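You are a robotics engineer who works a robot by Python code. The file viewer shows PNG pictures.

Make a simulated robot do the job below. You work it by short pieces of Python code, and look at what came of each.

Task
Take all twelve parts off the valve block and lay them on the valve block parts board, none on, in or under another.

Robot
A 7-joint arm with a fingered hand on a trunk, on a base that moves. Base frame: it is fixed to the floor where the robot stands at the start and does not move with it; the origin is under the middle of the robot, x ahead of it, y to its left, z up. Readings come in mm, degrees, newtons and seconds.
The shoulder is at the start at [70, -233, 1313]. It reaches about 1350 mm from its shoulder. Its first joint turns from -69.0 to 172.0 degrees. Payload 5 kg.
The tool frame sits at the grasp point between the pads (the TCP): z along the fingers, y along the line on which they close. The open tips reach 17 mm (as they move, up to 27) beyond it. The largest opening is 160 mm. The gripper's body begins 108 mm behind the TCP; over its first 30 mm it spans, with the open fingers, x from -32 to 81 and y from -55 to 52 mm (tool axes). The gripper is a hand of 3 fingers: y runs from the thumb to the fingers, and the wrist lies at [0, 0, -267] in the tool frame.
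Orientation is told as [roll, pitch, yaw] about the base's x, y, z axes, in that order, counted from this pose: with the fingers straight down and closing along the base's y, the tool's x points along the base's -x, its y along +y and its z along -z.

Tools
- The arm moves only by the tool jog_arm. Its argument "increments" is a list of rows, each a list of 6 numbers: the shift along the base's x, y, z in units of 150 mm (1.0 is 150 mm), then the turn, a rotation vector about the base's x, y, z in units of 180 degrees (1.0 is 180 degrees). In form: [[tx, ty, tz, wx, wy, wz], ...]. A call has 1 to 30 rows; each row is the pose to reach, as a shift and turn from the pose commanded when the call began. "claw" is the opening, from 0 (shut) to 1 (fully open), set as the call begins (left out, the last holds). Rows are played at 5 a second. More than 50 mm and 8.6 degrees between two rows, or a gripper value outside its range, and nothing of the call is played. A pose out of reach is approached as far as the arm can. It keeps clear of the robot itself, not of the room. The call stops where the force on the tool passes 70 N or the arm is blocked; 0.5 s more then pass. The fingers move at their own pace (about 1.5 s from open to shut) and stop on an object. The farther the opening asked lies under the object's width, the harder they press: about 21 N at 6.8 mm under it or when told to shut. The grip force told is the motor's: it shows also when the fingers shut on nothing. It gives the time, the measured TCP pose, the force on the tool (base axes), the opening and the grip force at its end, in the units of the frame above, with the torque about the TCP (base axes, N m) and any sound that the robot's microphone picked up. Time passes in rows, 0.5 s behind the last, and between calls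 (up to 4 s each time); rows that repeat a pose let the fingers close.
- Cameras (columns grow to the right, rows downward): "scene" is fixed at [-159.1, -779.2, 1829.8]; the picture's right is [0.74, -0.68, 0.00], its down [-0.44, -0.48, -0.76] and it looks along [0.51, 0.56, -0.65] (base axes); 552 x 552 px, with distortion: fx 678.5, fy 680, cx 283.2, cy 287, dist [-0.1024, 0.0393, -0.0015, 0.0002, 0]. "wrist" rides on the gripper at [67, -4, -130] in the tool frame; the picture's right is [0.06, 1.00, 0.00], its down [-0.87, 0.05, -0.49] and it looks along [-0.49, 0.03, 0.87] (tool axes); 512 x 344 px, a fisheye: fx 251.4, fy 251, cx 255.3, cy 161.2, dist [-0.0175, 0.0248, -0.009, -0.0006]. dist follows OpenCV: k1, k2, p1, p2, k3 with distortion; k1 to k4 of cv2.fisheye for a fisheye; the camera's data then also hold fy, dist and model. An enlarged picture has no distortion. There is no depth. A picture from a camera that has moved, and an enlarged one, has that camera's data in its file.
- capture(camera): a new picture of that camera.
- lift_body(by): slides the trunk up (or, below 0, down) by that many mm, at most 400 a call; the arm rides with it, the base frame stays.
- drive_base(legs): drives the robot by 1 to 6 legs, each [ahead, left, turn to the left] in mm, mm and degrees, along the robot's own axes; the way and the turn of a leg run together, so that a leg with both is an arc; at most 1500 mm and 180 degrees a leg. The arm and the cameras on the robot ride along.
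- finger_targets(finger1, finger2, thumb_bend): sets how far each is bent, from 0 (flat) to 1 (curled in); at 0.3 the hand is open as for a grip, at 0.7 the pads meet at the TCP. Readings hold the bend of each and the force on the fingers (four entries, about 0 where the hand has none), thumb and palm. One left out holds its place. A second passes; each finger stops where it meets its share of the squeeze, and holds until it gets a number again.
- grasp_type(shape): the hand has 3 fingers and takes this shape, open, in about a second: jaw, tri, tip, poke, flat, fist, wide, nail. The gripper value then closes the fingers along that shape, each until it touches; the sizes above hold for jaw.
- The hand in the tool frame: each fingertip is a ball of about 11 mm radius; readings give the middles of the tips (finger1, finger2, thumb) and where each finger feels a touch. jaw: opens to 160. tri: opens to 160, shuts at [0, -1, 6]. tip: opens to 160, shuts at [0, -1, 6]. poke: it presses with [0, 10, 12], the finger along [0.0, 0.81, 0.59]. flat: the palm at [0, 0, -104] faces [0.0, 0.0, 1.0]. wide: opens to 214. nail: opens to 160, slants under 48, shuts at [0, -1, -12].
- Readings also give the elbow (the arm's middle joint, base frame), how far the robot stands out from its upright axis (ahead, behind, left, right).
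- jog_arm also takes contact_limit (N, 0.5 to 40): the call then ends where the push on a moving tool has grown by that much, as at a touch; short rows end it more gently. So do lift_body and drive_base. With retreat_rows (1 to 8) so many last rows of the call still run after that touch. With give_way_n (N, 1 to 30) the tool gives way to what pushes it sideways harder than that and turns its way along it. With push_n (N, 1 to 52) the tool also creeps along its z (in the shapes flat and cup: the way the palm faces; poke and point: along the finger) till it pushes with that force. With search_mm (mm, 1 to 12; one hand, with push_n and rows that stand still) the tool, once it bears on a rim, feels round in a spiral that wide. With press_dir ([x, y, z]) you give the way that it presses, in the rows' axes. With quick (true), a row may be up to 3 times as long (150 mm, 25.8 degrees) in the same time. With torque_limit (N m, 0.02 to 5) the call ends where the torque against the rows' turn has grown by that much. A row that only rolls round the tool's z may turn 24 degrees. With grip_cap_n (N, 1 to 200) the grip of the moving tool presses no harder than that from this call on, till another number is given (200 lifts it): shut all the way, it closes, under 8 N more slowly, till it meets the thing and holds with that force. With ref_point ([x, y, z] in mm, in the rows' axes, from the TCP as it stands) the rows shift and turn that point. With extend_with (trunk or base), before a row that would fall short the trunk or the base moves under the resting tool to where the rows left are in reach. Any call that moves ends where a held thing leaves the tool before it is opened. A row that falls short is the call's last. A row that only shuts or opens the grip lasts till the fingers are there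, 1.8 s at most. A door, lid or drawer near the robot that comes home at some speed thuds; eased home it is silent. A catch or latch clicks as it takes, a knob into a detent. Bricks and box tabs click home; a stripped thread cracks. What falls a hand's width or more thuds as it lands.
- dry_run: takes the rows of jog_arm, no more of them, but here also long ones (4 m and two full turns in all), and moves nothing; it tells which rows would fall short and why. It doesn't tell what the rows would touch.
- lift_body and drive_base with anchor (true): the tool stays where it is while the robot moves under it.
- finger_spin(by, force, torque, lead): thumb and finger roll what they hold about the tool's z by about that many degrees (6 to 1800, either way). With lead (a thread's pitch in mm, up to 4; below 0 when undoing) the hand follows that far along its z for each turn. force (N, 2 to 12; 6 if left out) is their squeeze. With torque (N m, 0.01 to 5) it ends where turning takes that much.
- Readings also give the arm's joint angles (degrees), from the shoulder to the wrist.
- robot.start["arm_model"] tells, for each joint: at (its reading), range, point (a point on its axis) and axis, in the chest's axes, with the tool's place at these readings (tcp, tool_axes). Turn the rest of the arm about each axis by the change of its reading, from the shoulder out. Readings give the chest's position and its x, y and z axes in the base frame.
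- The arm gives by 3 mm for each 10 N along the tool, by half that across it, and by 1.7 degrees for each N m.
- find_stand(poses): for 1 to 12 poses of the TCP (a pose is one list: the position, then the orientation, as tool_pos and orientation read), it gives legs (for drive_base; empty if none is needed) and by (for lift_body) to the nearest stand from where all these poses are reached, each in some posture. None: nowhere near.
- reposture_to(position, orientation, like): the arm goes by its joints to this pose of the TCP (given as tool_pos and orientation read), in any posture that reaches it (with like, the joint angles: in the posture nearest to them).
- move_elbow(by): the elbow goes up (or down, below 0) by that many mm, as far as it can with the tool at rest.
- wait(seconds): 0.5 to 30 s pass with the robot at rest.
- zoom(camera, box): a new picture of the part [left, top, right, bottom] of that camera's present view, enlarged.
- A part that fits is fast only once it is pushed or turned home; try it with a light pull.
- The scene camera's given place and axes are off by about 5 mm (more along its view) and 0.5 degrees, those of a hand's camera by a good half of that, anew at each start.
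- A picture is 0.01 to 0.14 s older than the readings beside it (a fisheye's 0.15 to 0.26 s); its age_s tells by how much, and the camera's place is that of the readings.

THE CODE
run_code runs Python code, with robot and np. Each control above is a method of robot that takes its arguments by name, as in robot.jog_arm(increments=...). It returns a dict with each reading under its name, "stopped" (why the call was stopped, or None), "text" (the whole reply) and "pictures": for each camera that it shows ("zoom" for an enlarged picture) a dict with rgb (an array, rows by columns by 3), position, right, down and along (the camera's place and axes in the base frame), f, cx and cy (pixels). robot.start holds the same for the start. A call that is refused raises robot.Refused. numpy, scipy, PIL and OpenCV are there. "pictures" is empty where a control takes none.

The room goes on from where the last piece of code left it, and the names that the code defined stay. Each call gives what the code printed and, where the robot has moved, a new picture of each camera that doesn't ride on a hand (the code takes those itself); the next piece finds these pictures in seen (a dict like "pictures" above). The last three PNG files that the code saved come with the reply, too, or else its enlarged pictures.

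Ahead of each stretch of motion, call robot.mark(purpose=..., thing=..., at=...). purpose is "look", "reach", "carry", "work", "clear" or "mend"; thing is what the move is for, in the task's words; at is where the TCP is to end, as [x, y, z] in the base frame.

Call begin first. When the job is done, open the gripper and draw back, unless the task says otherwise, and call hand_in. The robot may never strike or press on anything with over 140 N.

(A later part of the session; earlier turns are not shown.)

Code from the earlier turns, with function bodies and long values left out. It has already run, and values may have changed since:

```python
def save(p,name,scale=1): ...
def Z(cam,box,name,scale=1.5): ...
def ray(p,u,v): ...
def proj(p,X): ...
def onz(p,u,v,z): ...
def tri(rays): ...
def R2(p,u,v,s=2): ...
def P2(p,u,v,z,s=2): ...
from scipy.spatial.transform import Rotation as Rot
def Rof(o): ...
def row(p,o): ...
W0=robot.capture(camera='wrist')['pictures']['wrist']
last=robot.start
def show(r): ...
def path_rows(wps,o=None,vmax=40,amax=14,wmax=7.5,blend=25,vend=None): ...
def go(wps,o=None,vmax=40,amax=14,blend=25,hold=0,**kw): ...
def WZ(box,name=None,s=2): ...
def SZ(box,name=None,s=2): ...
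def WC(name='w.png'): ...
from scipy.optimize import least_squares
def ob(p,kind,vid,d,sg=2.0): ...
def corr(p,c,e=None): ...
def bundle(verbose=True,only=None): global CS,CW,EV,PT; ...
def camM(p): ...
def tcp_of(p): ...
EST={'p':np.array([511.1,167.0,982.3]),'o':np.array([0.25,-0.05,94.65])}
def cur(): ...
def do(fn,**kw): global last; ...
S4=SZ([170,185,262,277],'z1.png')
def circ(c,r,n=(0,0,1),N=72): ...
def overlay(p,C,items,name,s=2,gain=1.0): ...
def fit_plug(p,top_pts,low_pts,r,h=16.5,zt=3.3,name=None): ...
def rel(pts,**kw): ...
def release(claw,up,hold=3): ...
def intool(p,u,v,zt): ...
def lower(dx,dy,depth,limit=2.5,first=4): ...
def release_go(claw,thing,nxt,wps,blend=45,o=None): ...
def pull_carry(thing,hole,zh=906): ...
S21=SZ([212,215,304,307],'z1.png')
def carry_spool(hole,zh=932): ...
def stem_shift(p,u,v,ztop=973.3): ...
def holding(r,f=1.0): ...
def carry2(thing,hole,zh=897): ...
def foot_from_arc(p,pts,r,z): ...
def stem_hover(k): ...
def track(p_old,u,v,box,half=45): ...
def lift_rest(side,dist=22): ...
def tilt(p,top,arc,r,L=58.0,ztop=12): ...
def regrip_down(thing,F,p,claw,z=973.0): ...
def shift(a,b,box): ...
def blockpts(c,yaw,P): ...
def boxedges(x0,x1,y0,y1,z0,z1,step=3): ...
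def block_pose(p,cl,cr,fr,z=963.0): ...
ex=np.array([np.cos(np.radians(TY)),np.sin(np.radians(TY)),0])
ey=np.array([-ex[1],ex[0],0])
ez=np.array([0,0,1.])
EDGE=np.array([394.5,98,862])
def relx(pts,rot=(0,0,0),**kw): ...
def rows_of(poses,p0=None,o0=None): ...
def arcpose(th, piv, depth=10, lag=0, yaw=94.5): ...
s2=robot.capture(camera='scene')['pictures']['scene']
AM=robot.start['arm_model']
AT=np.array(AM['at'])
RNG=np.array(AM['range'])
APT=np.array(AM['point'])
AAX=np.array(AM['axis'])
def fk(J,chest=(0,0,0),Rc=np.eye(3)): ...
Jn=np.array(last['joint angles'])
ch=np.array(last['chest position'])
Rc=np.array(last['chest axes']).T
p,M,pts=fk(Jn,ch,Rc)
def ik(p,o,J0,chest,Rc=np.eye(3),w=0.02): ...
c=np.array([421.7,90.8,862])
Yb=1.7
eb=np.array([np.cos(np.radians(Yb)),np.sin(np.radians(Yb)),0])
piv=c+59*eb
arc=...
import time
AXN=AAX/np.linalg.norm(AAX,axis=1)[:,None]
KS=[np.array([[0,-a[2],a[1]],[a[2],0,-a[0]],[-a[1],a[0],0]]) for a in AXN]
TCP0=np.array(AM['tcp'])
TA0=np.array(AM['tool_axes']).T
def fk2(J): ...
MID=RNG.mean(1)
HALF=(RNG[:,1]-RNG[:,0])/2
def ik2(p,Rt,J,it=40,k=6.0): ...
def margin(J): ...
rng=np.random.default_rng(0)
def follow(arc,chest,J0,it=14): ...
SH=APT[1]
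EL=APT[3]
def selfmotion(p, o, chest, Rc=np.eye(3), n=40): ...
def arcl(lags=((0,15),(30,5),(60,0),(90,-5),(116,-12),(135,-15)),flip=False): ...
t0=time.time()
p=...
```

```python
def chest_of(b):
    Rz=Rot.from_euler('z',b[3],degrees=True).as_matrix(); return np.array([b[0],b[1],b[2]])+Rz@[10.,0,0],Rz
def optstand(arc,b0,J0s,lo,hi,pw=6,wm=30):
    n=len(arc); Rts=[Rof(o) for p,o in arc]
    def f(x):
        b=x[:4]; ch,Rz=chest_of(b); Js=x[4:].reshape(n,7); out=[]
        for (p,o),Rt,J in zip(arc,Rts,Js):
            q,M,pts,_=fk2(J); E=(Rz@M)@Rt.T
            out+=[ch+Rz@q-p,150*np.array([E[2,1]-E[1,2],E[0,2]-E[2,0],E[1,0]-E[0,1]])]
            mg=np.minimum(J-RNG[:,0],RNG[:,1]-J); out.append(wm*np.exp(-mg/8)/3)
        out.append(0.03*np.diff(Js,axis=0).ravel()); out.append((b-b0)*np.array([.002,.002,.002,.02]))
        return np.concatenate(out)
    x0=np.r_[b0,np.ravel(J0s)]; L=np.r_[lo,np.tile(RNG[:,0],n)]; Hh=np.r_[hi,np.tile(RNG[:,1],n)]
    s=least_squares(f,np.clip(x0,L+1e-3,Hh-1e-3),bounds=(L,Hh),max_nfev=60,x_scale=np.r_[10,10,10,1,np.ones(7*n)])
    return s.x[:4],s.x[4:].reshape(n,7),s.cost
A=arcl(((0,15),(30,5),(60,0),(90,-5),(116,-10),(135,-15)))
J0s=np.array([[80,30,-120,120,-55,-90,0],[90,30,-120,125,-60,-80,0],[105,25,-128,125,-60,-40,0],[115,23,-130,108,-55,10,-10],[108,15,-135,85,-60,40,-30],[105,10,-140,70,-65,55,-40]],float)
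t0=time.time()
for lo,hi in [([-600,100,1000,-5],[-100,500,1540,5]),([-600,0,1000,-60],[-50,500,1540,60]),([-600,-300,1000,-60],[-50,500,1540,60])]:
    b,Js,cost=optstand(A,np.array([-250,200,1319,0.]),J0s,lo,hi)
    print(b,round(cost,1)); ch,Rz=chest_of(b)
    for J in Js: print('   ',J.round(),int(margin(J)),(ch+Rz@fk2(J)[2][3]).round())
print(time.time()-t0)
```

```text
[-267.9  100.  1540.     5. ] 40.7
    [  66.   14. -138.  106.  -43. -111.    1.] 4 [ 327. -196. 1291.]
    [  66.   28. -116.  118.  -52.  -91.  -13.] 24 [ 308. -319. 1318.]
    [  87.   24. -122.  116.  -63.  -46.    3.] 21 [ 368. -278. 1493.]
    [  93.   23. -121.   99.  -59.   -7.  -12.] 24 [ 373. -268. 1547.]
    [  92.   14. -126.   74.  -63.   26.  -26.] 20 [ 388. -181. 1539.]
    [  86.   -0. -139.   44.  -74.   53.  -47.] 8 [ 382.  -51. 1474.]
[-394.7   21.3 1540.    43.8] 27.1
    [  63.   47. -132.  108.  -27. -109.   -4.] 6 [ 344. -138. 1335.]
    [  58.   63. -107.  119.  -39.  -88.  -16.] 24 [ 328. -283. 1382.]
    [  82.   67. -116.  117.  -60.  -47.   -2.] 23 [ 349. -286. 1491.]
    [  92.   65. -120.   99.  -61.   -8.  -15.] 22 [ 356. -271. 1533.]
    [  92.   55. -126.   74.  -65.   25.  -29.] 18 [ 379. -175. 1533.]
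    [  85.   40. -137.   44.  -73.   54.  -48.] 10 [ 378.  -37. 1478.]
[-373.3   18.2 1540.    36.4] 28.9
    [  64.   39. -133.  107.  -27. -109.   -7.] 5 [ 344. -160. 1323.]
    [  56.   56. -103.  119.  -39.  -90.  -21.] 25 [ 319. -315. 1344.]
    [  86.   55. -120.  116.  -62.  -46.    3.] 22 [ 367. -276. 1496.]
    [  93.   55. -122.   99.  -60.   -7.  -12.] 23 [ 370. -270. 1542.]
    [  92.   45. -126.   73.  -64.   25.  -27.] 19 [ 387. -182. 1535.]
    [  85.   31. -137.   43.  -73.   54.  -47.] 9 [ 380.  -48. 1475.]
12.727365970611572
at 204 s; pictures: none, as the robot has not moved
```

```python
A=arcl(((0,10),(15,8),(30,5),(60,0),(90,-5),(116,-8),(135,-14)))
A=[(A[0][0]-40*eb,A[0][1])]+A
Ja=np.array([[60,20,-120,110,-43,-105,0],[60,20,-120,110,-43,-105,0],[60,25,-115,115,-50,-100,0],[66,28,-116,118,-52,-91,-13],[87,24,-122,116,-63,-46,3],[93,23,-121,99,-59,-7,-12],[92,14,-126,74,-63,26,-26],[86,0,-139,44,-74,53,-47]],float)
Jb=Ja.copy(); Jb[0]=Jb[1]=[20,60,-70,120,10,-80,-70]; Jb[2]=[30,60,-75,120,-10,-85,-60]; Jb[3]=[45,50,-90,120,-35,-85,-40]
t0=time.time()
for J0s in (Ja,Jb):
  for lo,hi in [([-600,200,1000,-1],[-100,500,1540,1]),([-600,50,1000,-1],[-50,500,1540,1]),([-600,50,1000,-40],[-50,500,1540,40])]:
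    b,Js,cost=optstand(A,np.array([-250,210,1419,0.]),J0s,lo,hi)
    print(b,round(cost,1)); ch,Rz=chest_of(b)
    for J in Js: print('   ',J.round(),int(margin(J)),(ch+Rz@fk2(J)[2][3]).round())
print(time.time()-t0)
```

```text
[-300.2  200.  1380.5   -1. ] 276.3
    [  81.   19. -143.  125.  -39. -115.   -4.] 0 [ 297. -203. 1269.]
    [  80.   21. -139.  122.  -49. -113.    2.] 2 [ 290. -219. 1260.]
    [  79.   30. -123.  128.  -59.  -98.   -4.] 15 [ 255. -299. 1266.]
    [ 58.  42. -86. 131. -59. -83. -36.] 13 [ 140. -392. 1149.]
    [ 101.   31. -118.  123.  -64.  -33.   -5.] 20 [ 260. -304. 1461.]
    [ 107.   25. -122.  102.  -61.    6.  -17.] 22 [ 274. -248. 1519.]
    [ 105.   11. -131.   73.  -68.   40.  -35.] 15 [ 314. -124. 1500.]
    [  98.   -3. -147.   47.  -81.   65.  -58.] 0 [ 331.    3. 1428.]
[-262.3   50.  1540.     1. ] 211.0
    [  65.    3. -144.  104.  -26. -115.  -11.] 0 [ 317. -181. 1281.]
    [  65.    5. -140.  101.  -37. -113.   -4.] 2 [ 316. -197. 1279.]
    [  66.   13. -128.  110.  -43. -103.  -10.] 12 [ 319. -269. 1299.]
    [  61.   22. -110.  114.  -52.  -92.  -20.] 23 [ 284. -350. 1273.]
    [  88.   13. -122.  112.  -64.  -43.    7.] 20 [ 372. -270. 1499.]
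    [  93.   13. -121.   95.  -59.   -5.  -10.] 24 [ 374. -267. 1548.]
    [  91.    3. -127.   66.  -64.   32.  -27.] 19 [ 380. -172. 1530.]
    [  84.  -11. -145.   34.  -75.   61.  -49.] 2 [ 355.  -40. 1451.]
[-406.2   50.  1540.    40. ] 121.3
    [  63.   42. -138.  108.  -23. -115.   -4.] 0 [ 320. -108. 1321.]
    [  64.   43. -136.  105.  -30. -112.    0.] 3 [ 323. -120. 1330.]
    [  65.   52. -125.  113.  -44. -100.    2.] 14 [ 326. -192. 1367.]
    [  69.   59. -118.  118.  -51.  -85.   -1.] 26 [ 323. -245. 1407.]
    [  83.   65. -117.  116.  -58.  -46.   -7.] 26 [ 322. -291. 1494.]
    [  92.   62. -120.   97.  -61.   -7.  -18.] 23 [ 334. -264. 1534.]
    [  92.   50. -128.   68.  -66.   29.  -33.] 17 [ 361. -147. 1530.]
    [  83.   33. -142.   35.  -77.   61.  -55.] 4 [ 352.    5. 1454.]
[-139.9  492.3 1540.    -1. ] 20.2
    [ -24.   56.  -50.  110.   59.   -0. -141.] 25 [-192. -189. 1221.]
    [ -16.   57.  -57.  109.   60.   -4. -140.] 24 [-148. -195. 1215.]
    [  -2.   67.  -73.  119.   58.  -23. -137.] 24 [ -74. -247. 1291.]
    [  20.   75.  -91.  127.   48.  -38. -127.] 17 [ -13. -275. 1366.]
    [  63.   77. -103.  129.  -31.  -45.  -66.] 14 [  68. -283. 1459.]
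    [  90.   60. -118.  114.  -61.  -15.  -42.] 23 [ 232. -219. 1522.]
    [  95.   42. -129.   91.  -67.   16.  -46.] 16 [ 361. -107. 1556.]
    [  92.   30. -136.   72.  -73.   34.  -56.] 10 [ 429.   -7. 1529.]
[-149.4  475.9 1540.    -1. ] 20.4
    [ -20.   56.  -55.  110.   61.   -2. -142.] 23 [-183. -203. 1211.]
    [ -12.   57.  -61.  109.   62.   -6. -140.] 22 [-138. -209. 1207.]
    [   3.   66.  -78.  119.   60.  -24. -138.] 24 [ -65. -258. 1281.]
    [  26.   73.  -96.  127.   49.  -40. -128.] 17 [  -2. -286. 1356.]
    [  69.   74. -108.  129.  -32.  -46.  -62.] 15 [  87. -292. 1461.]
    [  91.   58. -119.  114.  -60.  -15.  -40.] 23 [ 242. -222. 1528.]
    [  95.   41. -129.   91.  -67.   16.  -45.] 16 [ 363. -110. 1556.]
    [  91.   28. -136.   71.  -73.   35.  -56.] 10 [ 427.   -8. 1527.]
[ -68.6  500.  1540.   -17.9] 18.4
    [  -0.   59.  -78.  110.   57.    0. -142.] 26 [-202. -186. 1217.]
    [   7.   57.  -83.  109.   57.   -3. -141.] 26 [-166. -190. 1209.]
    [  19.   64.  -93.  120.   51.  -21. -139.] 24 [-129. -237. 1272.]
    [  36.   67. -104.  127.   39.  -37. -130.] 17 [ -87. -268. 1332.]
    [  72.   61. -111.  129.  -34.  -46.  -66.] 14 [  53. -286. 1437.]
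    [  91.   43. -120.  115.  -60.  -15.  -41.] 24 [ 238. -218. 1530.]
    [  95.   25. -128.   92.  -66.   16.  -45.] 17 [ 364. -105. 1562.]
    [  92.   12. -136.   72.  -73.   34.  -56.] 11 [ 430.   -7. 1531.]
30.24115014076233
at 204 s; pictures: none, as the robot has not moved
```

```python
ch_now=np.array(last['chest position'])
def emu(poses,b):
    ch,Rz=chest_of(b); out=[]
    for p,o in poses:
        out.append((ch_now+Rz.T@(p-ch),np.array([o[0],o[1],o[2]-b[3]])))
    return out
A=arcl(((0,10),(15,8),(30,5),(45,3),(60,0),(75,-3),(90,-5),(103,-7),(116,-8),(128,-12)))
pre=[(np.array([400,88,1100.]),np.array([-5,0,92.])),(np.array([335,88,950.]),np.array([-55,0,92.])),(A[0][0]-40*eb,A[0][1])]
seq=pre+A+A[-2::-1]+[pre[-1]]
for b in [(-140,490,1540,0),(-150,400,1540,0),(-200,350,1540,0),(-250,200,1540,0),(-270,100,1540,0),(-200,400,1400,0),(-250,300,1400,0),(-400,50,1540,40)]:
    t0=time.time(); r=robot.dry_run(increments=rows_of(emu(seq,np.array(b,float))))
    print(b,round(time.time()-t0,1),r['text'][:600].split('fingertips')[0])
print(r.keys())
```

```text
(-140, 490, 1540, 0) 0.2 every row is in reach

(-150, 400, 1540, 0) 0.3 every row is in reach

(-200, 350, 1540, 0) 0.4 every row is in reach

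(-250, 200, 1540, 0) 0.5 would fall short: row 2, 3, 4, 5, 6, 22, 23 (row 2: joint 3, 5 at its end (1 is at the shoulder); short by 28.0 mm and 9.0 degrees; another posture of the arm reaches the last pose; with extend_with the robot looks for a place from which the rows are in reach)

(-270, 100, 1540, 0) 0.6 would fall short: row 2, 3, 4, 5, 6, 20, 21, 22, 23 (row 2: joint 3, 5 at its end (1 is at the shoulder); short by 20.0 mm and 7.0 degrees; another posture of the arm reaches the last pose; with extend_with the robot looks for a place from which the rows are in reach)

(-200, 400, 1400, 0) 0.4 would fall short: row 2, 3, 4, 5, 6 (row 2: joint 3, 4 at its end (1 is at the shoulder); short by 94.0 mm and 29.0 degrees; another posture of the arm reaches the last pose; with extend_with the robot looks for a place from which the rows are in reach)

(-250, 300, 1400, 0) 0.6 would fall short: row 2, 3, 4, 7, 8, 9, 10, 11, 12, 13, 14, 15, 16, 17, 18, 19, 20, 22, 23 (row 2: joint 3, 4 at its end (1 is at the shoulder); short by 44.0 mm and 13.0 degrees; another posture of the arm reaches the last pose; with extend_with the robot looks for a place from which the rows are in reach)

(-400, 50, 1540, 40) 0.5 would fall short: row 2, 3, 4, 5, 6 (row 2: joint 3, 5 at its end (1 is at the shoulder); short by 22.0 mm and 7.0 degrees; another posture of the arm reaches the last pose; with extend_with the robot looks for a place from which the rows are in reach)

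dict_keys(['stopped', 'text', 'would fall short', 'fingertips at the last pose, as now bent (base frame)', 'pictures'])
at 204 s; pictures: scene
```

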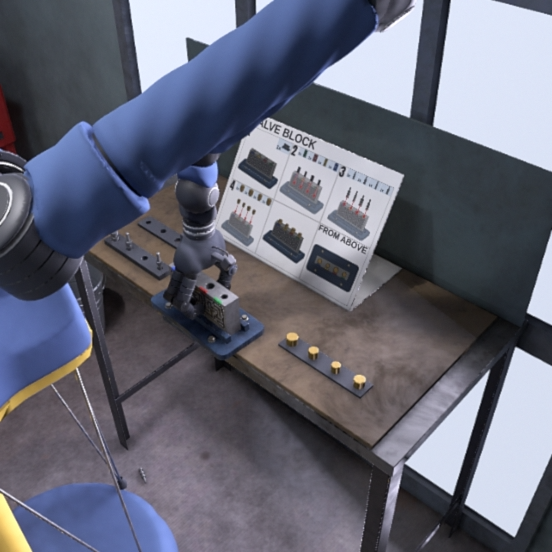

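```python
w=WC(None)
fp=[(-150+290*np.cos(a),430+290*np.sin(a),0) for a in np.linspace(0,2*np.pi,120)]
fp0=[(-13.6+280*np.cos(a),201+280*np.sin(a),100) for a in np.linspace(0,2*np.pi,120)]
overlay(w,CW,[(fp,'red'),(fp0,'lime')],'a.png',gain=1.3)
overlay(s2,CS,[(fp,'red'),(fp0,'lime')],'b.png',gain=1.3)
overlay(W0,CW,[(fp,'red')],'c.png',gain=1.3) if 'tcp' in W0 or True else None
print(P2(corr(s2,CS),180,680,0))
```

```text
[ 536.  1076.8    0. ]
at 204 s; pictures: a.png, b.png, c.png
```

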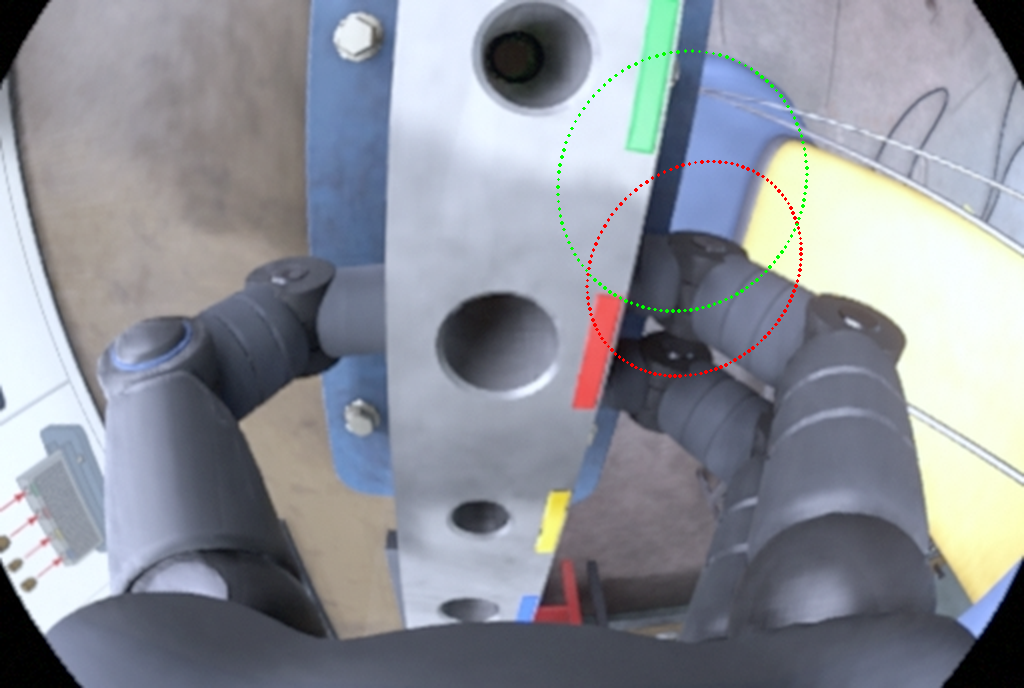

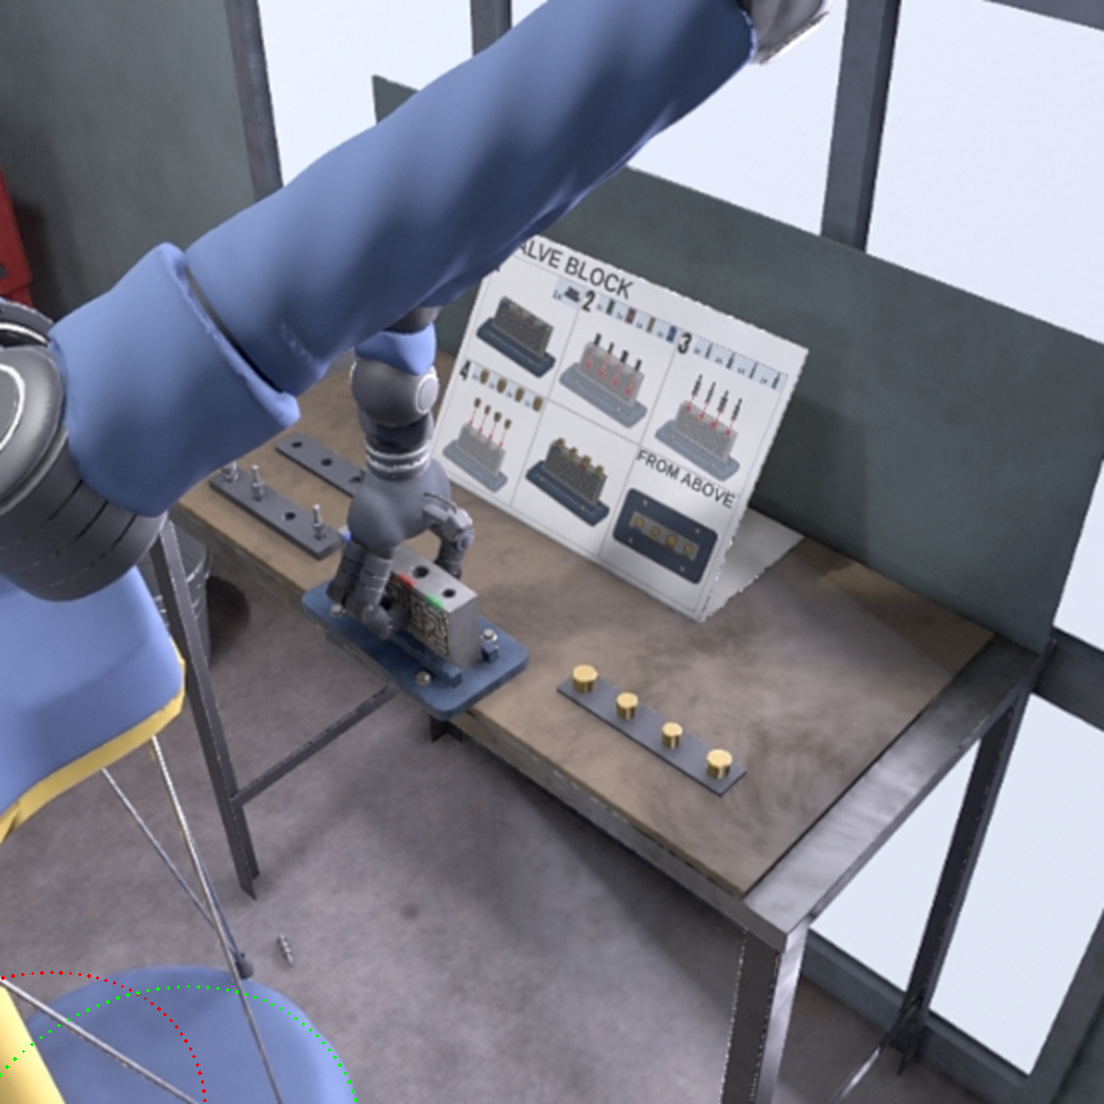

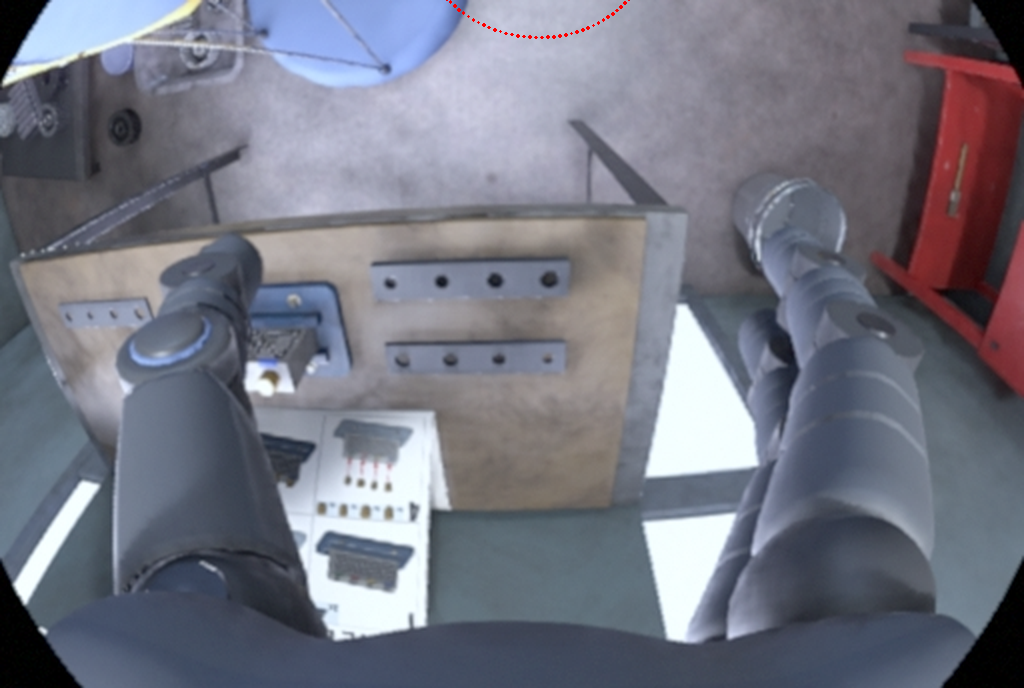

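```python
robot.mark(purpose='clear',thing='valve block',at=[417.,88.,1121.])
r=rel([(1.5,0,2),(3,0,4),(4,0,5),(4,0,5),(4,0,6),(4,0,10)],claw=0.45)
if np.linalg.norm(r['wrist_force'])<3 and r['opening']>55:
    r=do(robot.lift_body,by=220)
    EST['p']=np.array(r['tool_pos'],float); EST['o']=np.array(r['orientation'],float)
    print(r['text'])
w=WC('w.png')
```

```text
t 205.3 pos [413.6, 88.3, 904.7] ori [3.8, 0.1, 95.4] F [0.5, 0.1, 0.2] T [0.0, -0.01, -0.03] open 75.0 grip 0.0 stopped None
  tips [[15.1, 46.0, 8.1], [-14.8, 45.8, 6.1], [-0.6, -50.8, 4.4]] ff [0.1, 0.1, 0.0, 0.0, 0.0, 0.0] J [115.0, 23.3, -130.2, 143.5, -53.2, -4.4, 13.7]
  > joints allow a turn about the tool's z of: [150.0, -180.0]
  est [413.6  88.3 904.7] [ 3.8  0.1 95.4] meas-est [-5.4 -0.1 -5.3]
t 208.3 pos [412.3, 87.4, 1124.4] ori [3.8, 0.0, 95.4] F [-0.9, -0.4, -0.1] T [0.0, -0.02, -0.02] open 71.7 grip 0.1 stopped None
  tips [[15.1, 46.0, 8.1], [-14.8, 45.8, 6.1], [0.3, -48.1, 5.4]] ff [0.0, 0.0, 0.0, 0.1, 0.0, 0.0] J [115.2, 23.4, -130.0, 143.6, -53.4, -4.0, 13.8]
  est [ 412.3   87.4 1124.4] [ 3.8  0.  95.4] meas-est [ -1.3  -0.9 219.7]
time_s: 208.3
tool_pos: [412.3, 87.4, 1124.4]
orientation: [3.8, 0.0, 95.4]
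wrist_force: [-0.9, -0.4, -0.1]
wrist_torque: [0.0, -0.02, -0.02]
opening: 71.7
grip_force: 0.1
shape: nail
bend: [0.52, 0.53, 0.52]
finger forces: [0.0, 0.0, 0.0, 0.1, 0.0, 0.0]
fingertips: [[15.1, 46.0, 8.1], [-14.8, 45.8, 6.1], [0.3, -48.1, 5.4]]
joint angles: [115.2, 23.4, -130.0, 143.6, -53.4, -4.0, 13.8]
elbow: [548.5, -232.3, 1740.3]
trunk travel left (down, up): [-928.0, 12.0]
robot x, y, heading: [-13.6, 201.4, -0.3]
stands out: [647.0, 280.0, 280.0, 533.0]
chest position: [-2.9, 198.6, 1535.4]
chest axes: [[1.0, -0.005, -0.0041], [0.005, 1.0, 0.003], [0.0041, -0.0031, 1.0]]
at 208 s; pictures: scene, w.png
```

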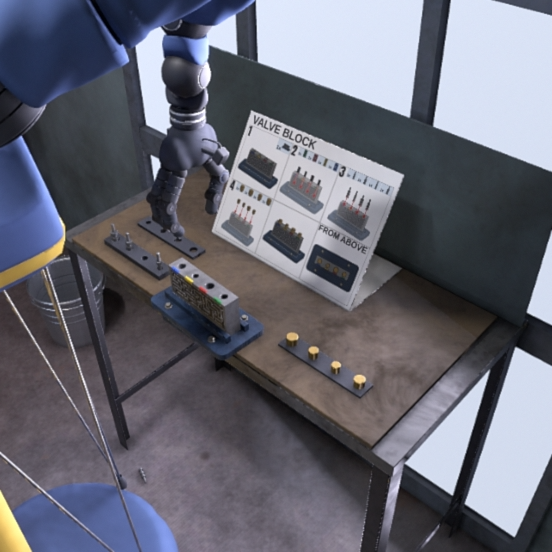

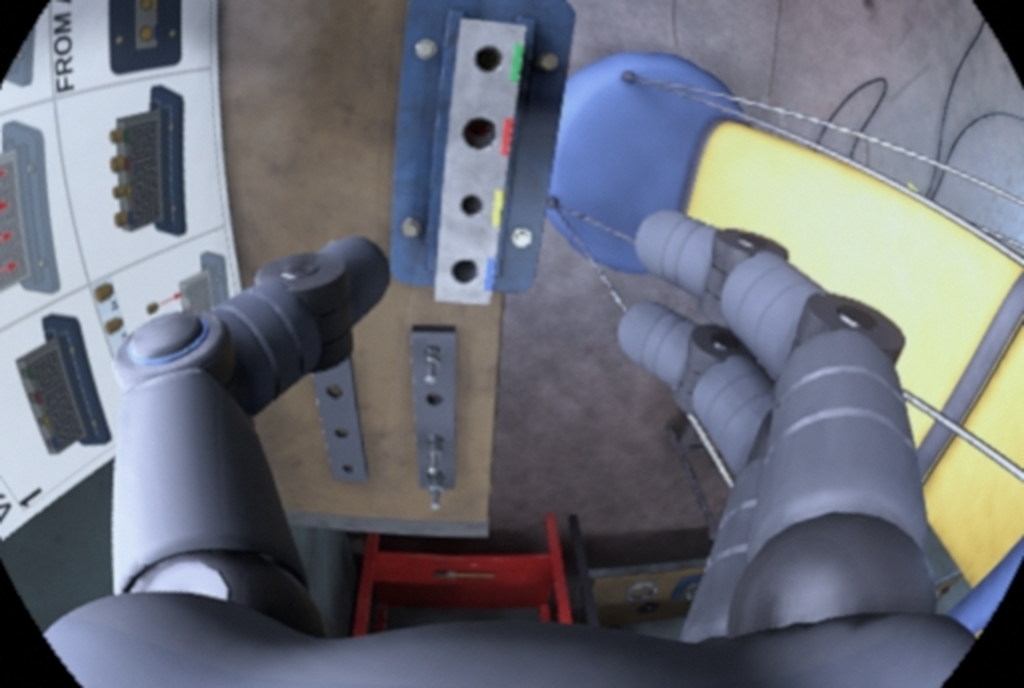

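```python
q=corr(w,CW)
print([P2(q,u,v,0).round() for u,v in [(885,80),(820,140),(930,195),(680,430),(712,530)]])
zb=SZ([140,240,280,380],'z.png')
robot.mark(purpose='reach',thing='valve block',at=[412.,87.,1124.])
r=do(robot.drive_base,legs=[[-138,228,0]],anchor=True)
EST['p']=np.array(r['tool_pos'],float); EST['o']=np.array(r['orientation'],float)
print(r['text'])
```

```text
[array([-767., -250.,    0.]), array([-567.,   15.,    0.]), array([-1157.,    41.,     0.]), array([-442., 1108.,    0.]), array([-875., 1736.,    0.])]
t 216.7 pos [409.5, 90.5, 1124.2] ori [3.7, 0.1, 95.3] F [0.5, 0.0, 0.0] T [-0.02, 0.02, -0.01] open 71.7 grip 0.0 stopped stopped in leg 1: the robot was blocked (the scanner: something stands in the base's way); the commanded pose is now the measured one
  tips [[15.1, 46.0, 8.1], [-14.8, 45.8, 6.1], [0.3, -48.1, 5.4]] ff [0.0, 0.0, 0.0, 0.0, 0.1, 0.0] J [122.6, 47.6, -142.6, 130.2, -57.7, 3.3, -23.2]
  > stops so far: 1
  > stopped in leg 1: the robot was blocked (the scanner: something stands in the base's way); the commanded pose is now the measured one
  est [ 409.5   90.5 1124.2] [ 3.7  0.1 95.3] meas-est [-2.8  3.1 -0.2]
time_s: 216.7
tool_pos: [409.5, 90.5, 1124.2]
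orientation: [3.7, 0.1, 95.3]
wrist_force: [0.5, 0.0, 0.0]
wrist_torque: [-0.02, 0.02, -0.01]
opening: 71.7
grip_force: 0.0
shape: nail
bend: [0.52, 0.53, 0.52]
finger forces: [0.0, 0.0, 0.0, 0.0, 0.1, 0.0]
fingertips: [[15.1, 46.0, 8.1], [-14.8, 45.8, 6.1], [0.3, -48.1, 5.4]]
joint angles: [122.6, 47.6, -142.6, 130.2, -57.7, 3.3, -23.2]
elbow: [279.8, -220.8, 1726.4]
trunk travel left (down, up): [-929.0, 11.0]
robot x, y, heading: [-134.9, 413.1, -0.5]
stands out: [642.0, 280.0, 280.0, 737.0]
chest position: [-129.8, 407.9, 1537.6]
chest axes: [[1.0, -0.0076, -0.0038], [0.0076, 1.0, 0.0046], [0.0037, -0.0046, 1.0]]
stops so far: 1
stopped in leg 1: the robot was blocked (the scanner: something stands in the base's way); the commanded pose is now the measured one
at 217 s; pictures: scene, z.png
```

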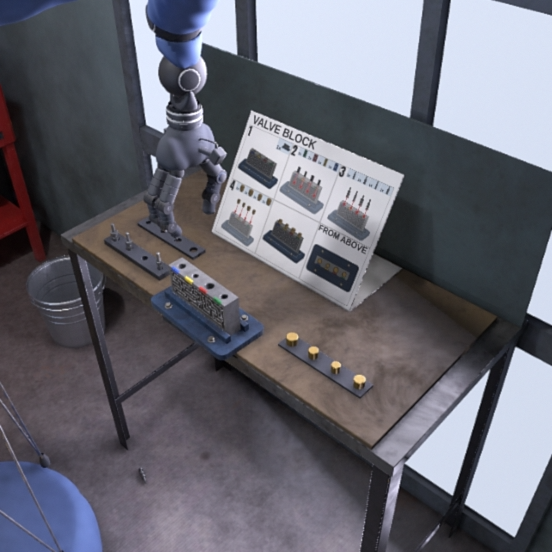

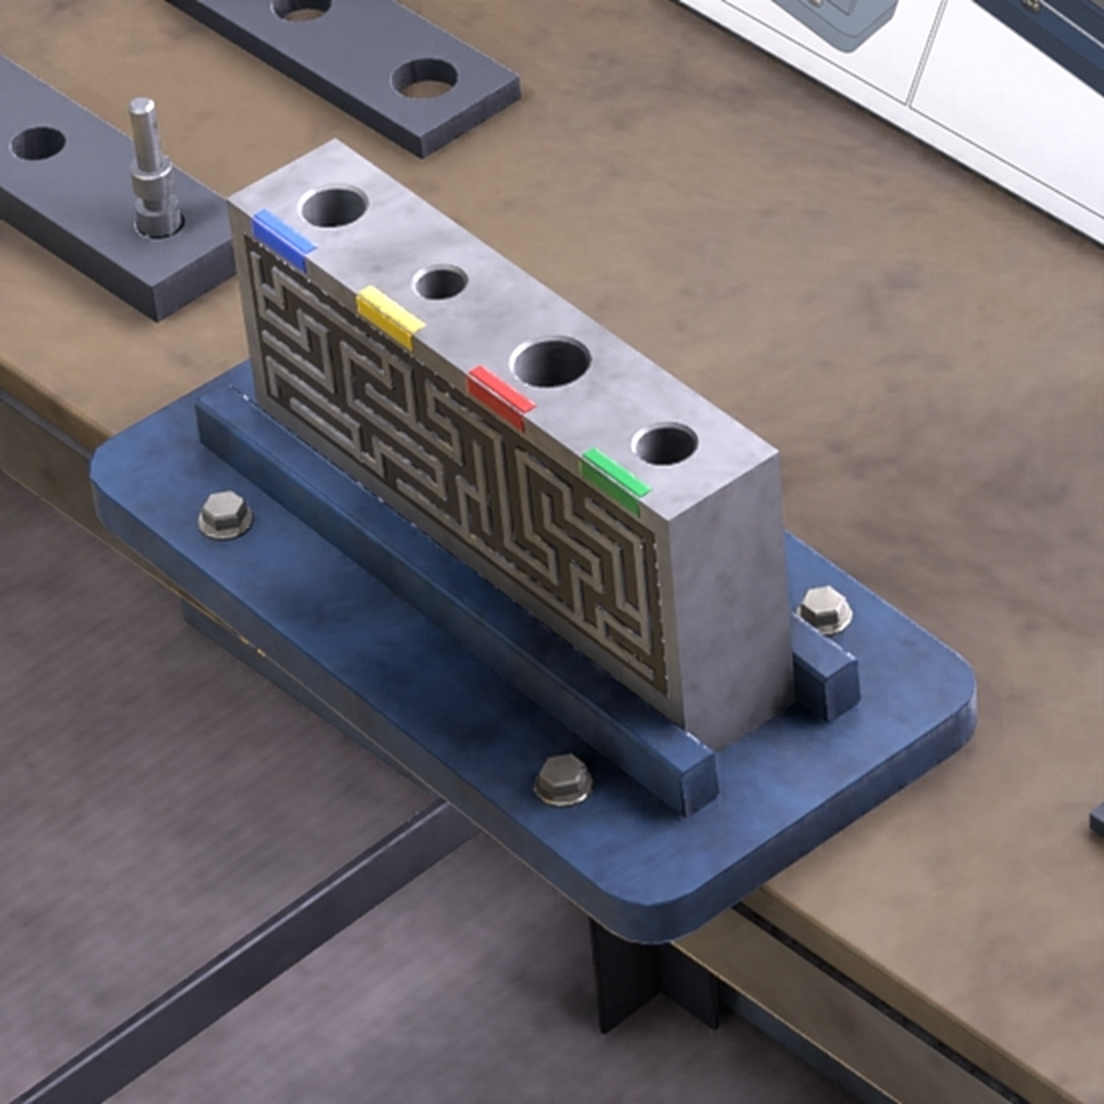

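```python
w=WC('w.png')
c,y=block_pose(zb,(229,199),(668,521),(778,451))
print((c-EDGE)@ex)
Yb=y; c=np.array([c[0],c[1],862.]); eb=np.array([np.cos(np.radians(Yb)),np.sin(np.radians(Yb)),0]); piv=c+59*eb
A=arcl(((0,10),(15,8),(30,5),(45,3),(60,0),(75,-3),(90,-5),(103,-7),(116,-8),(128,-12)))
pre=[(np.array([385,88,1070.]),np.array([-15,0,92.])),(np.array([335,88,950.]),np.array([-55,0,92.])),(A[0][0]-40*eb,A[0][1])]
seq=pre+A+A[-2::-1]+[pre[-1]]
print(robot.dry_run(increments=rows_of(seq))['text'])
overlay(zb,CS,[(blockpts(c,Yb,boxedges(-18,18,-88,88,13,101)),'red'),(blockpts(c,Yb,boxedges(-59,59,-119,119,0,13)),'yellow'),(blockpts(c,Yb,boxedges(-30,-18,-100,100,13,28)),'cyan'),([EDGE+ey*t for t in np.arange(-200,200,3)],'lime')],'o.png')
```

```text
centre [421.9  91.1 963. ] yaw 1.35 len 175.5 35.9
26.735070874870985
every row is in reach
fingertips at the last pose, as now bent (base frame): [[325.0, 75.0, 823.0], [323.0, 105.0, 823.0], [339.0, 90.0, 916.0]]
at 217 s; pictures: scene, w.png, o.png
```

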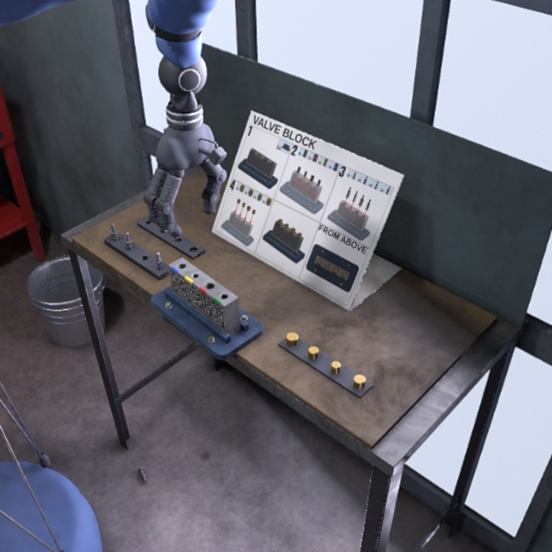

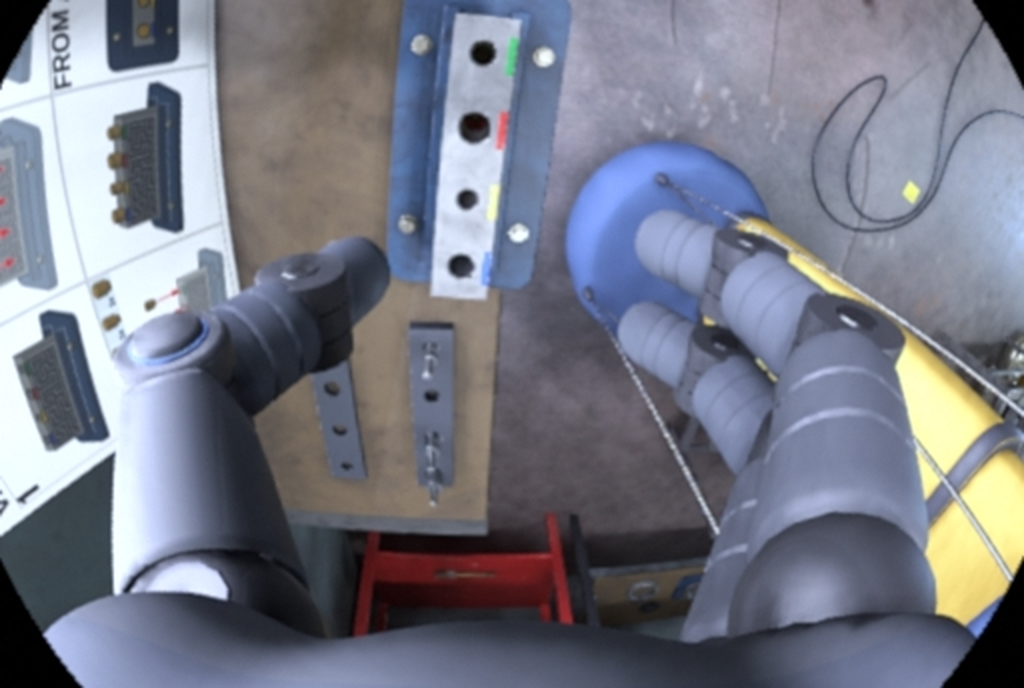

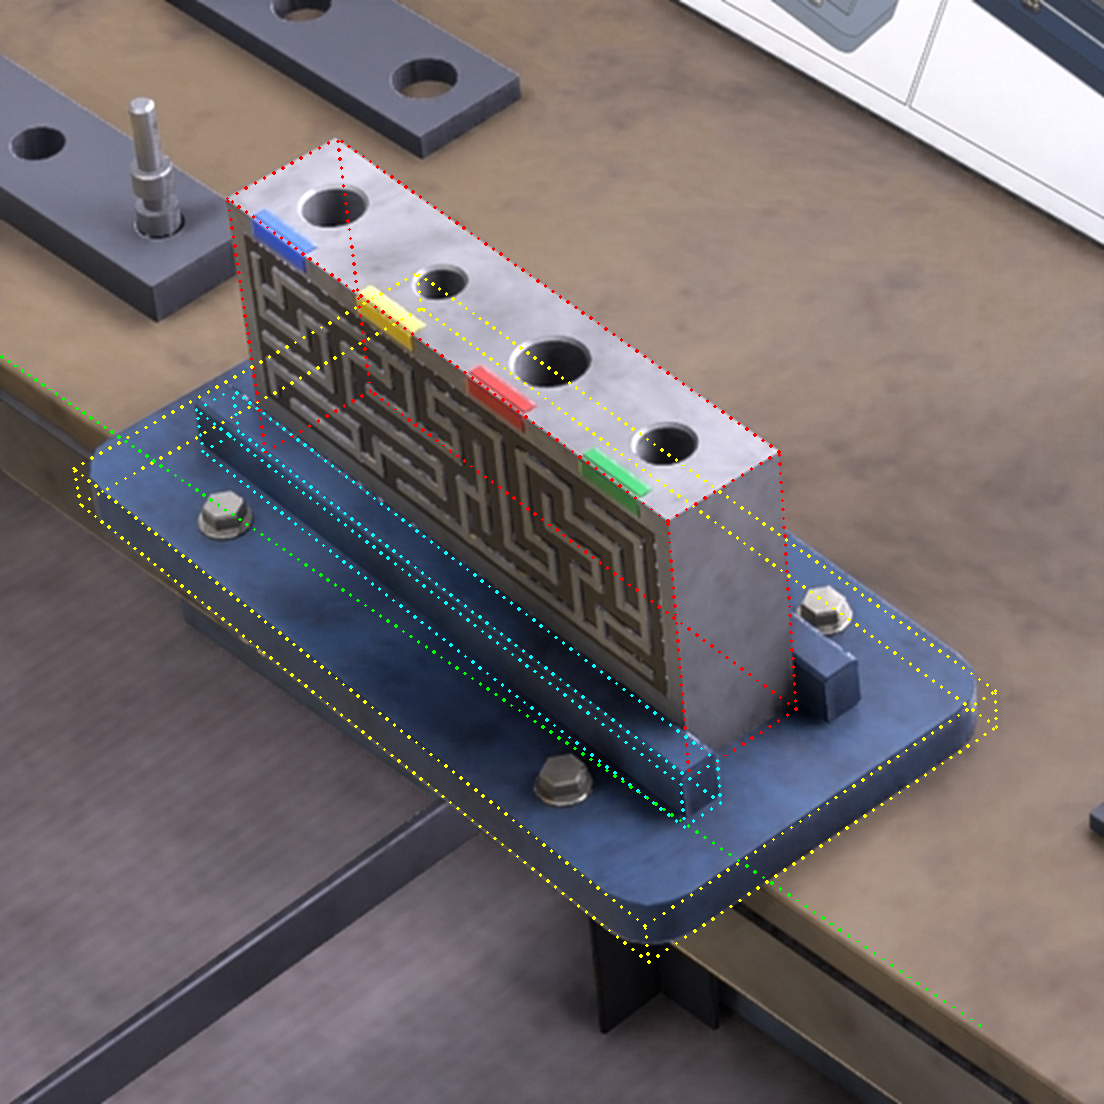

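```python
PW=118.; PTH=13.
def pinch(th,piv,depth=11.5,lag=0.,yaw=None):
    yaw=90+Yb if yaw is None else yaw
    t=np.radians(th); e=np.array([np.cos(np.radians(yaw-90)),np.sin(np.radians(yaw-90)),0])
    a=-(PW-depth); b=PTH/2; P=np.array(piv,float)
    if th>90: P=P+PTH*e; b=b-PTH
    m=P+e*(a*np.cos(t)+b*np.sin(t))+ez*(-a*np.sin(t)+b*np.cos(t))
    o=np.array([-90+th+lag,0,yaw]); return m-Rof(o)@[0,0.3,6],o
G0,OG=pinch(0,piv,lag=10); print(G0,OG)
robot.mark(purpose='reach',thing='valve block',at=[float(x) for x in G0])
do(robot.grasp_type,shape='jaw')
P=G0-33*eb
rows=path_rows([(340,89,985),P-14*eb+[0,0,12],P],OG,vmax=34,amax=9,wmax=7,blend=60)
print(len(rows),robot.dry_run(increments=rows)['text'])
r=do(robot.jog_arm,increments=rows,claw=0.28)
w=WC('w.png'); z=SZ([120,270,240,390],'z.png')
```

```text
[368.6  89.8 869.8] [-80.    0.   91.4]
t 217.6 pos [409.4, 90.5, 1124.2] ori [3.7, 0.1, 95.3] F [0.0, 0.0, 0.1] T [-0.04, 0.02, -0.05] open 159.3 grip 0.0 stopped None
  tips [[15.4, 89.0, 7.2], [-14.4, 89.0, 6.6], [-0.2, -89.6, 5.0]] ff [0.1, 0.1, 0.0, 0.0, 0.0, 0.1] J [122.6, 47.6, -142.6, 130.2, -57.7, 3.3, -23.2]
  > stops so far: 1
  est [ 409.5   90.5 1124.2] [ 3.7  0.1 95.3] meas-est [-0.1  0.   0. ]
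15 every row is in reach
fingertips at the last pose, as now bent (base frame): [[326.0, 75.0, 783.0], [326.0, 105.0, 782.0], [355.0, 90.0, 958.0]]
t 222.3 pos [335.5, 90.8, 869.6] ori [-80.1, -0.1, 91.4] F [0.4, -0.9, 1.3] T [0.0, 0.03, 0.01] open 44.1 grip 0.1 stopped None
  tips [[15.6, 32.8, 6.4], [-15.1, 32.7, 6.1], [0.3, -34.8, 5.0]] ff [0.0, 0.0, 0.0, 0.0, 0.0, 0.1] J [9.0, 54.7, -96.6, 110.8, 83.9, -12.2, -145.2]
  > joints allow a turn about the tool's z of: [320.0, -20.0]
  > stops so far: 1
  est [335.6  89.5 869.8] [-80.   -0.   91.4] meas-est [-0.1  1.8 -0.2]
at 222 s; pictures: scene, w.png, z.png
```

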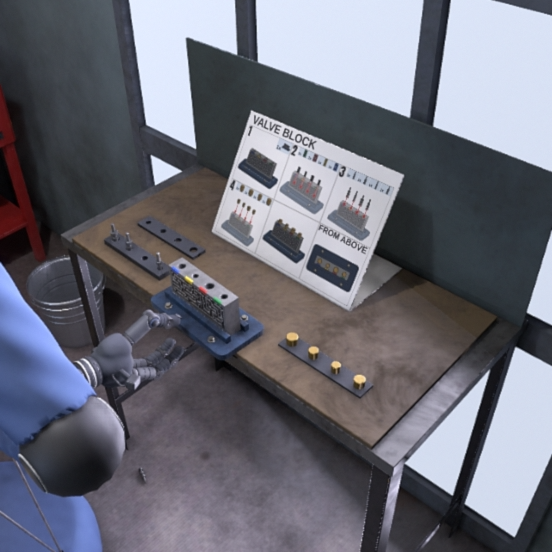

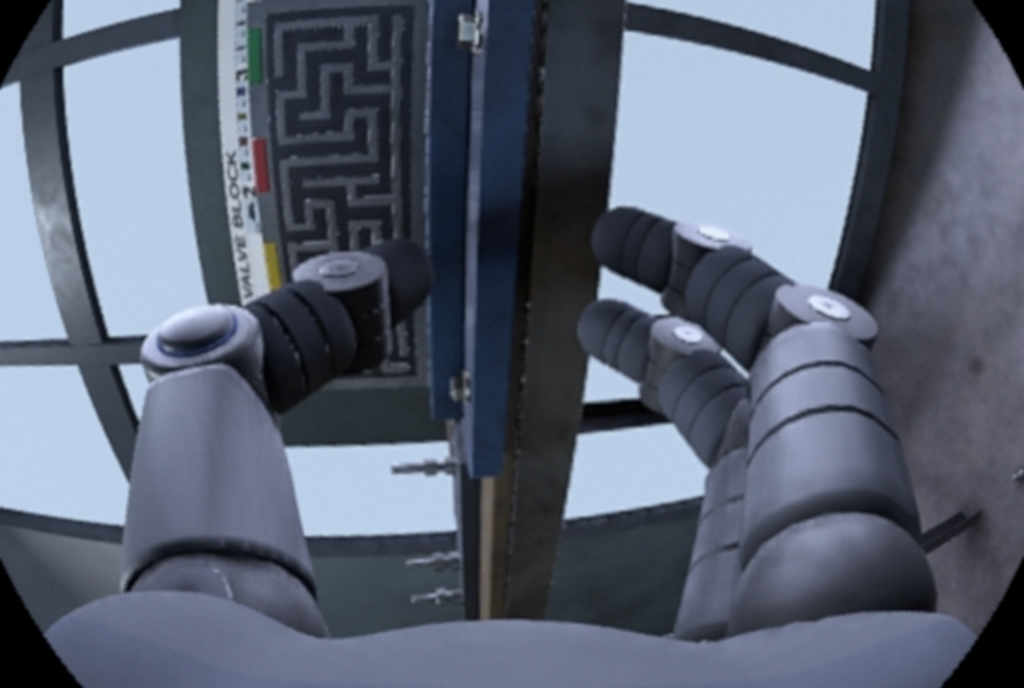

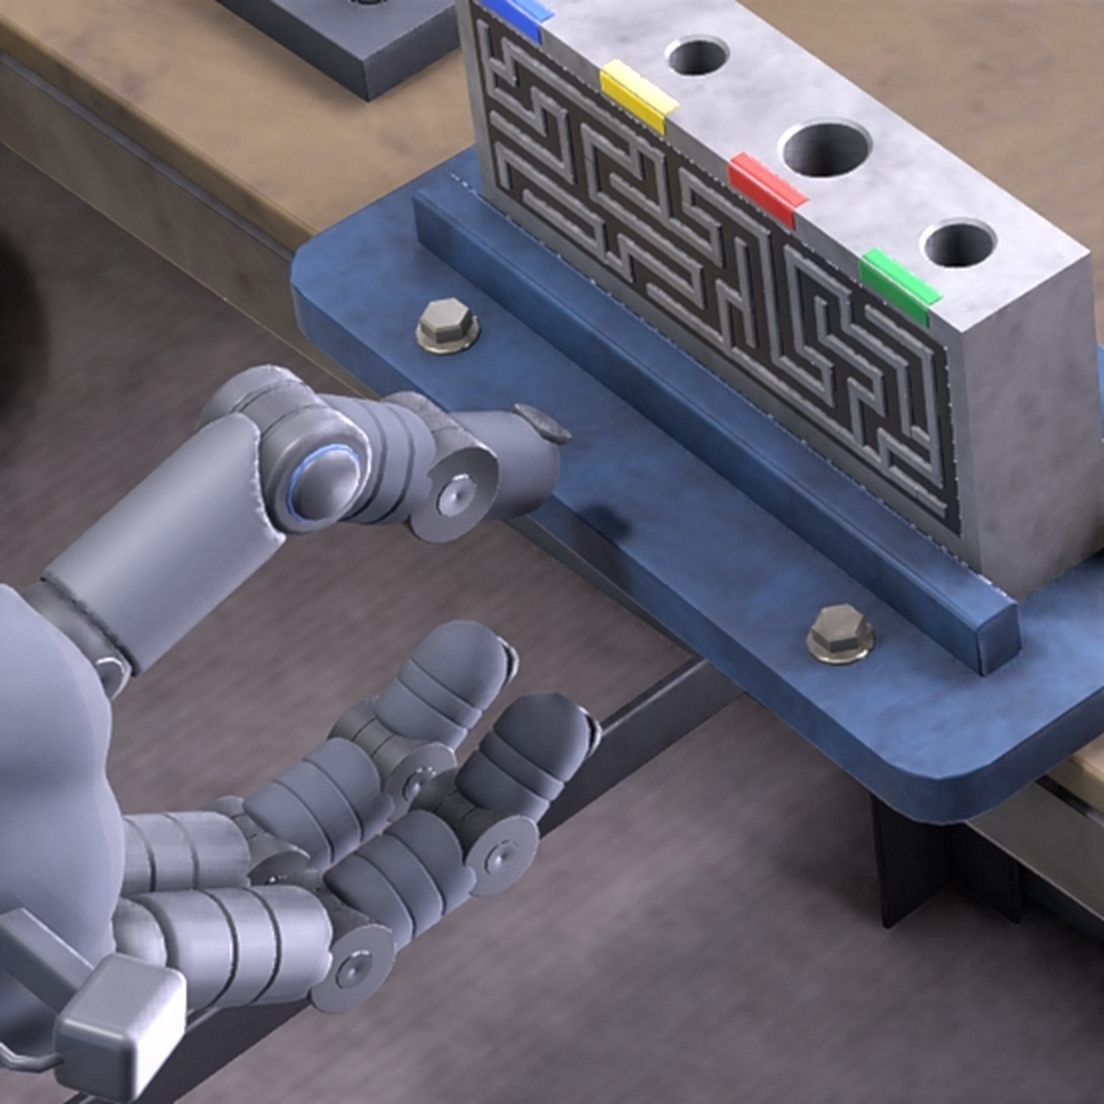

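```python
def tipsw(r=None):
    r=last if r is None else r
    return np.array(r['tool_pos'])+np.array(r['fingertips'])@Rof(r['orientation']).T
def sphere_outline(p,C,X,rad,n=40):
    q=corr(p,C); d=X-q['position']; d/=np.linalg.norm(d); a=np.cross(d,[0.1,0.2,1]); a/=np.linalg.norm(a); b=np.cross(d,a)
    return [X+rad*(a*np.cos(t)+b*np.sin(t)) for t in np.linspace(0,2*np.pi,n)]
def tipitems(p,C):
    T=tipsw(); return [(sphere_outline(p,C,T[i],rr),'magenta') for i,rr in enumerate((10.25,10.25,11.8))]
def bodyitems(c=None):
    return [(blockpts(c,Yb,boxedges(-18,18,-88,88,13,101)),'red'),(blockpts(c,Yb,boxedges(-59,59,-119,119,0,13)),'yellow'),(blockpts(c,Yb,boxedges(-30,-18,-100,100,13,28)),'cyan')]
wz=WZ([170,40,350,220],None)
overlay(wz,CW,bodyitems(c)+tipitems(wz,CW)+[([EDGE+ey*t for t in np.arange(-200,200,3)],'lime')],'a.png',gain=1.5)
overlay(z,CS,bodyitems(c)+tipitems(z,CS),'b.png')
overlay(w,CW,bodyitems(c)+tipitems(w,CW),'c.png',gain=1.4)
```

```text
at 222 s; pictures: a.png, b.png, c.png
```

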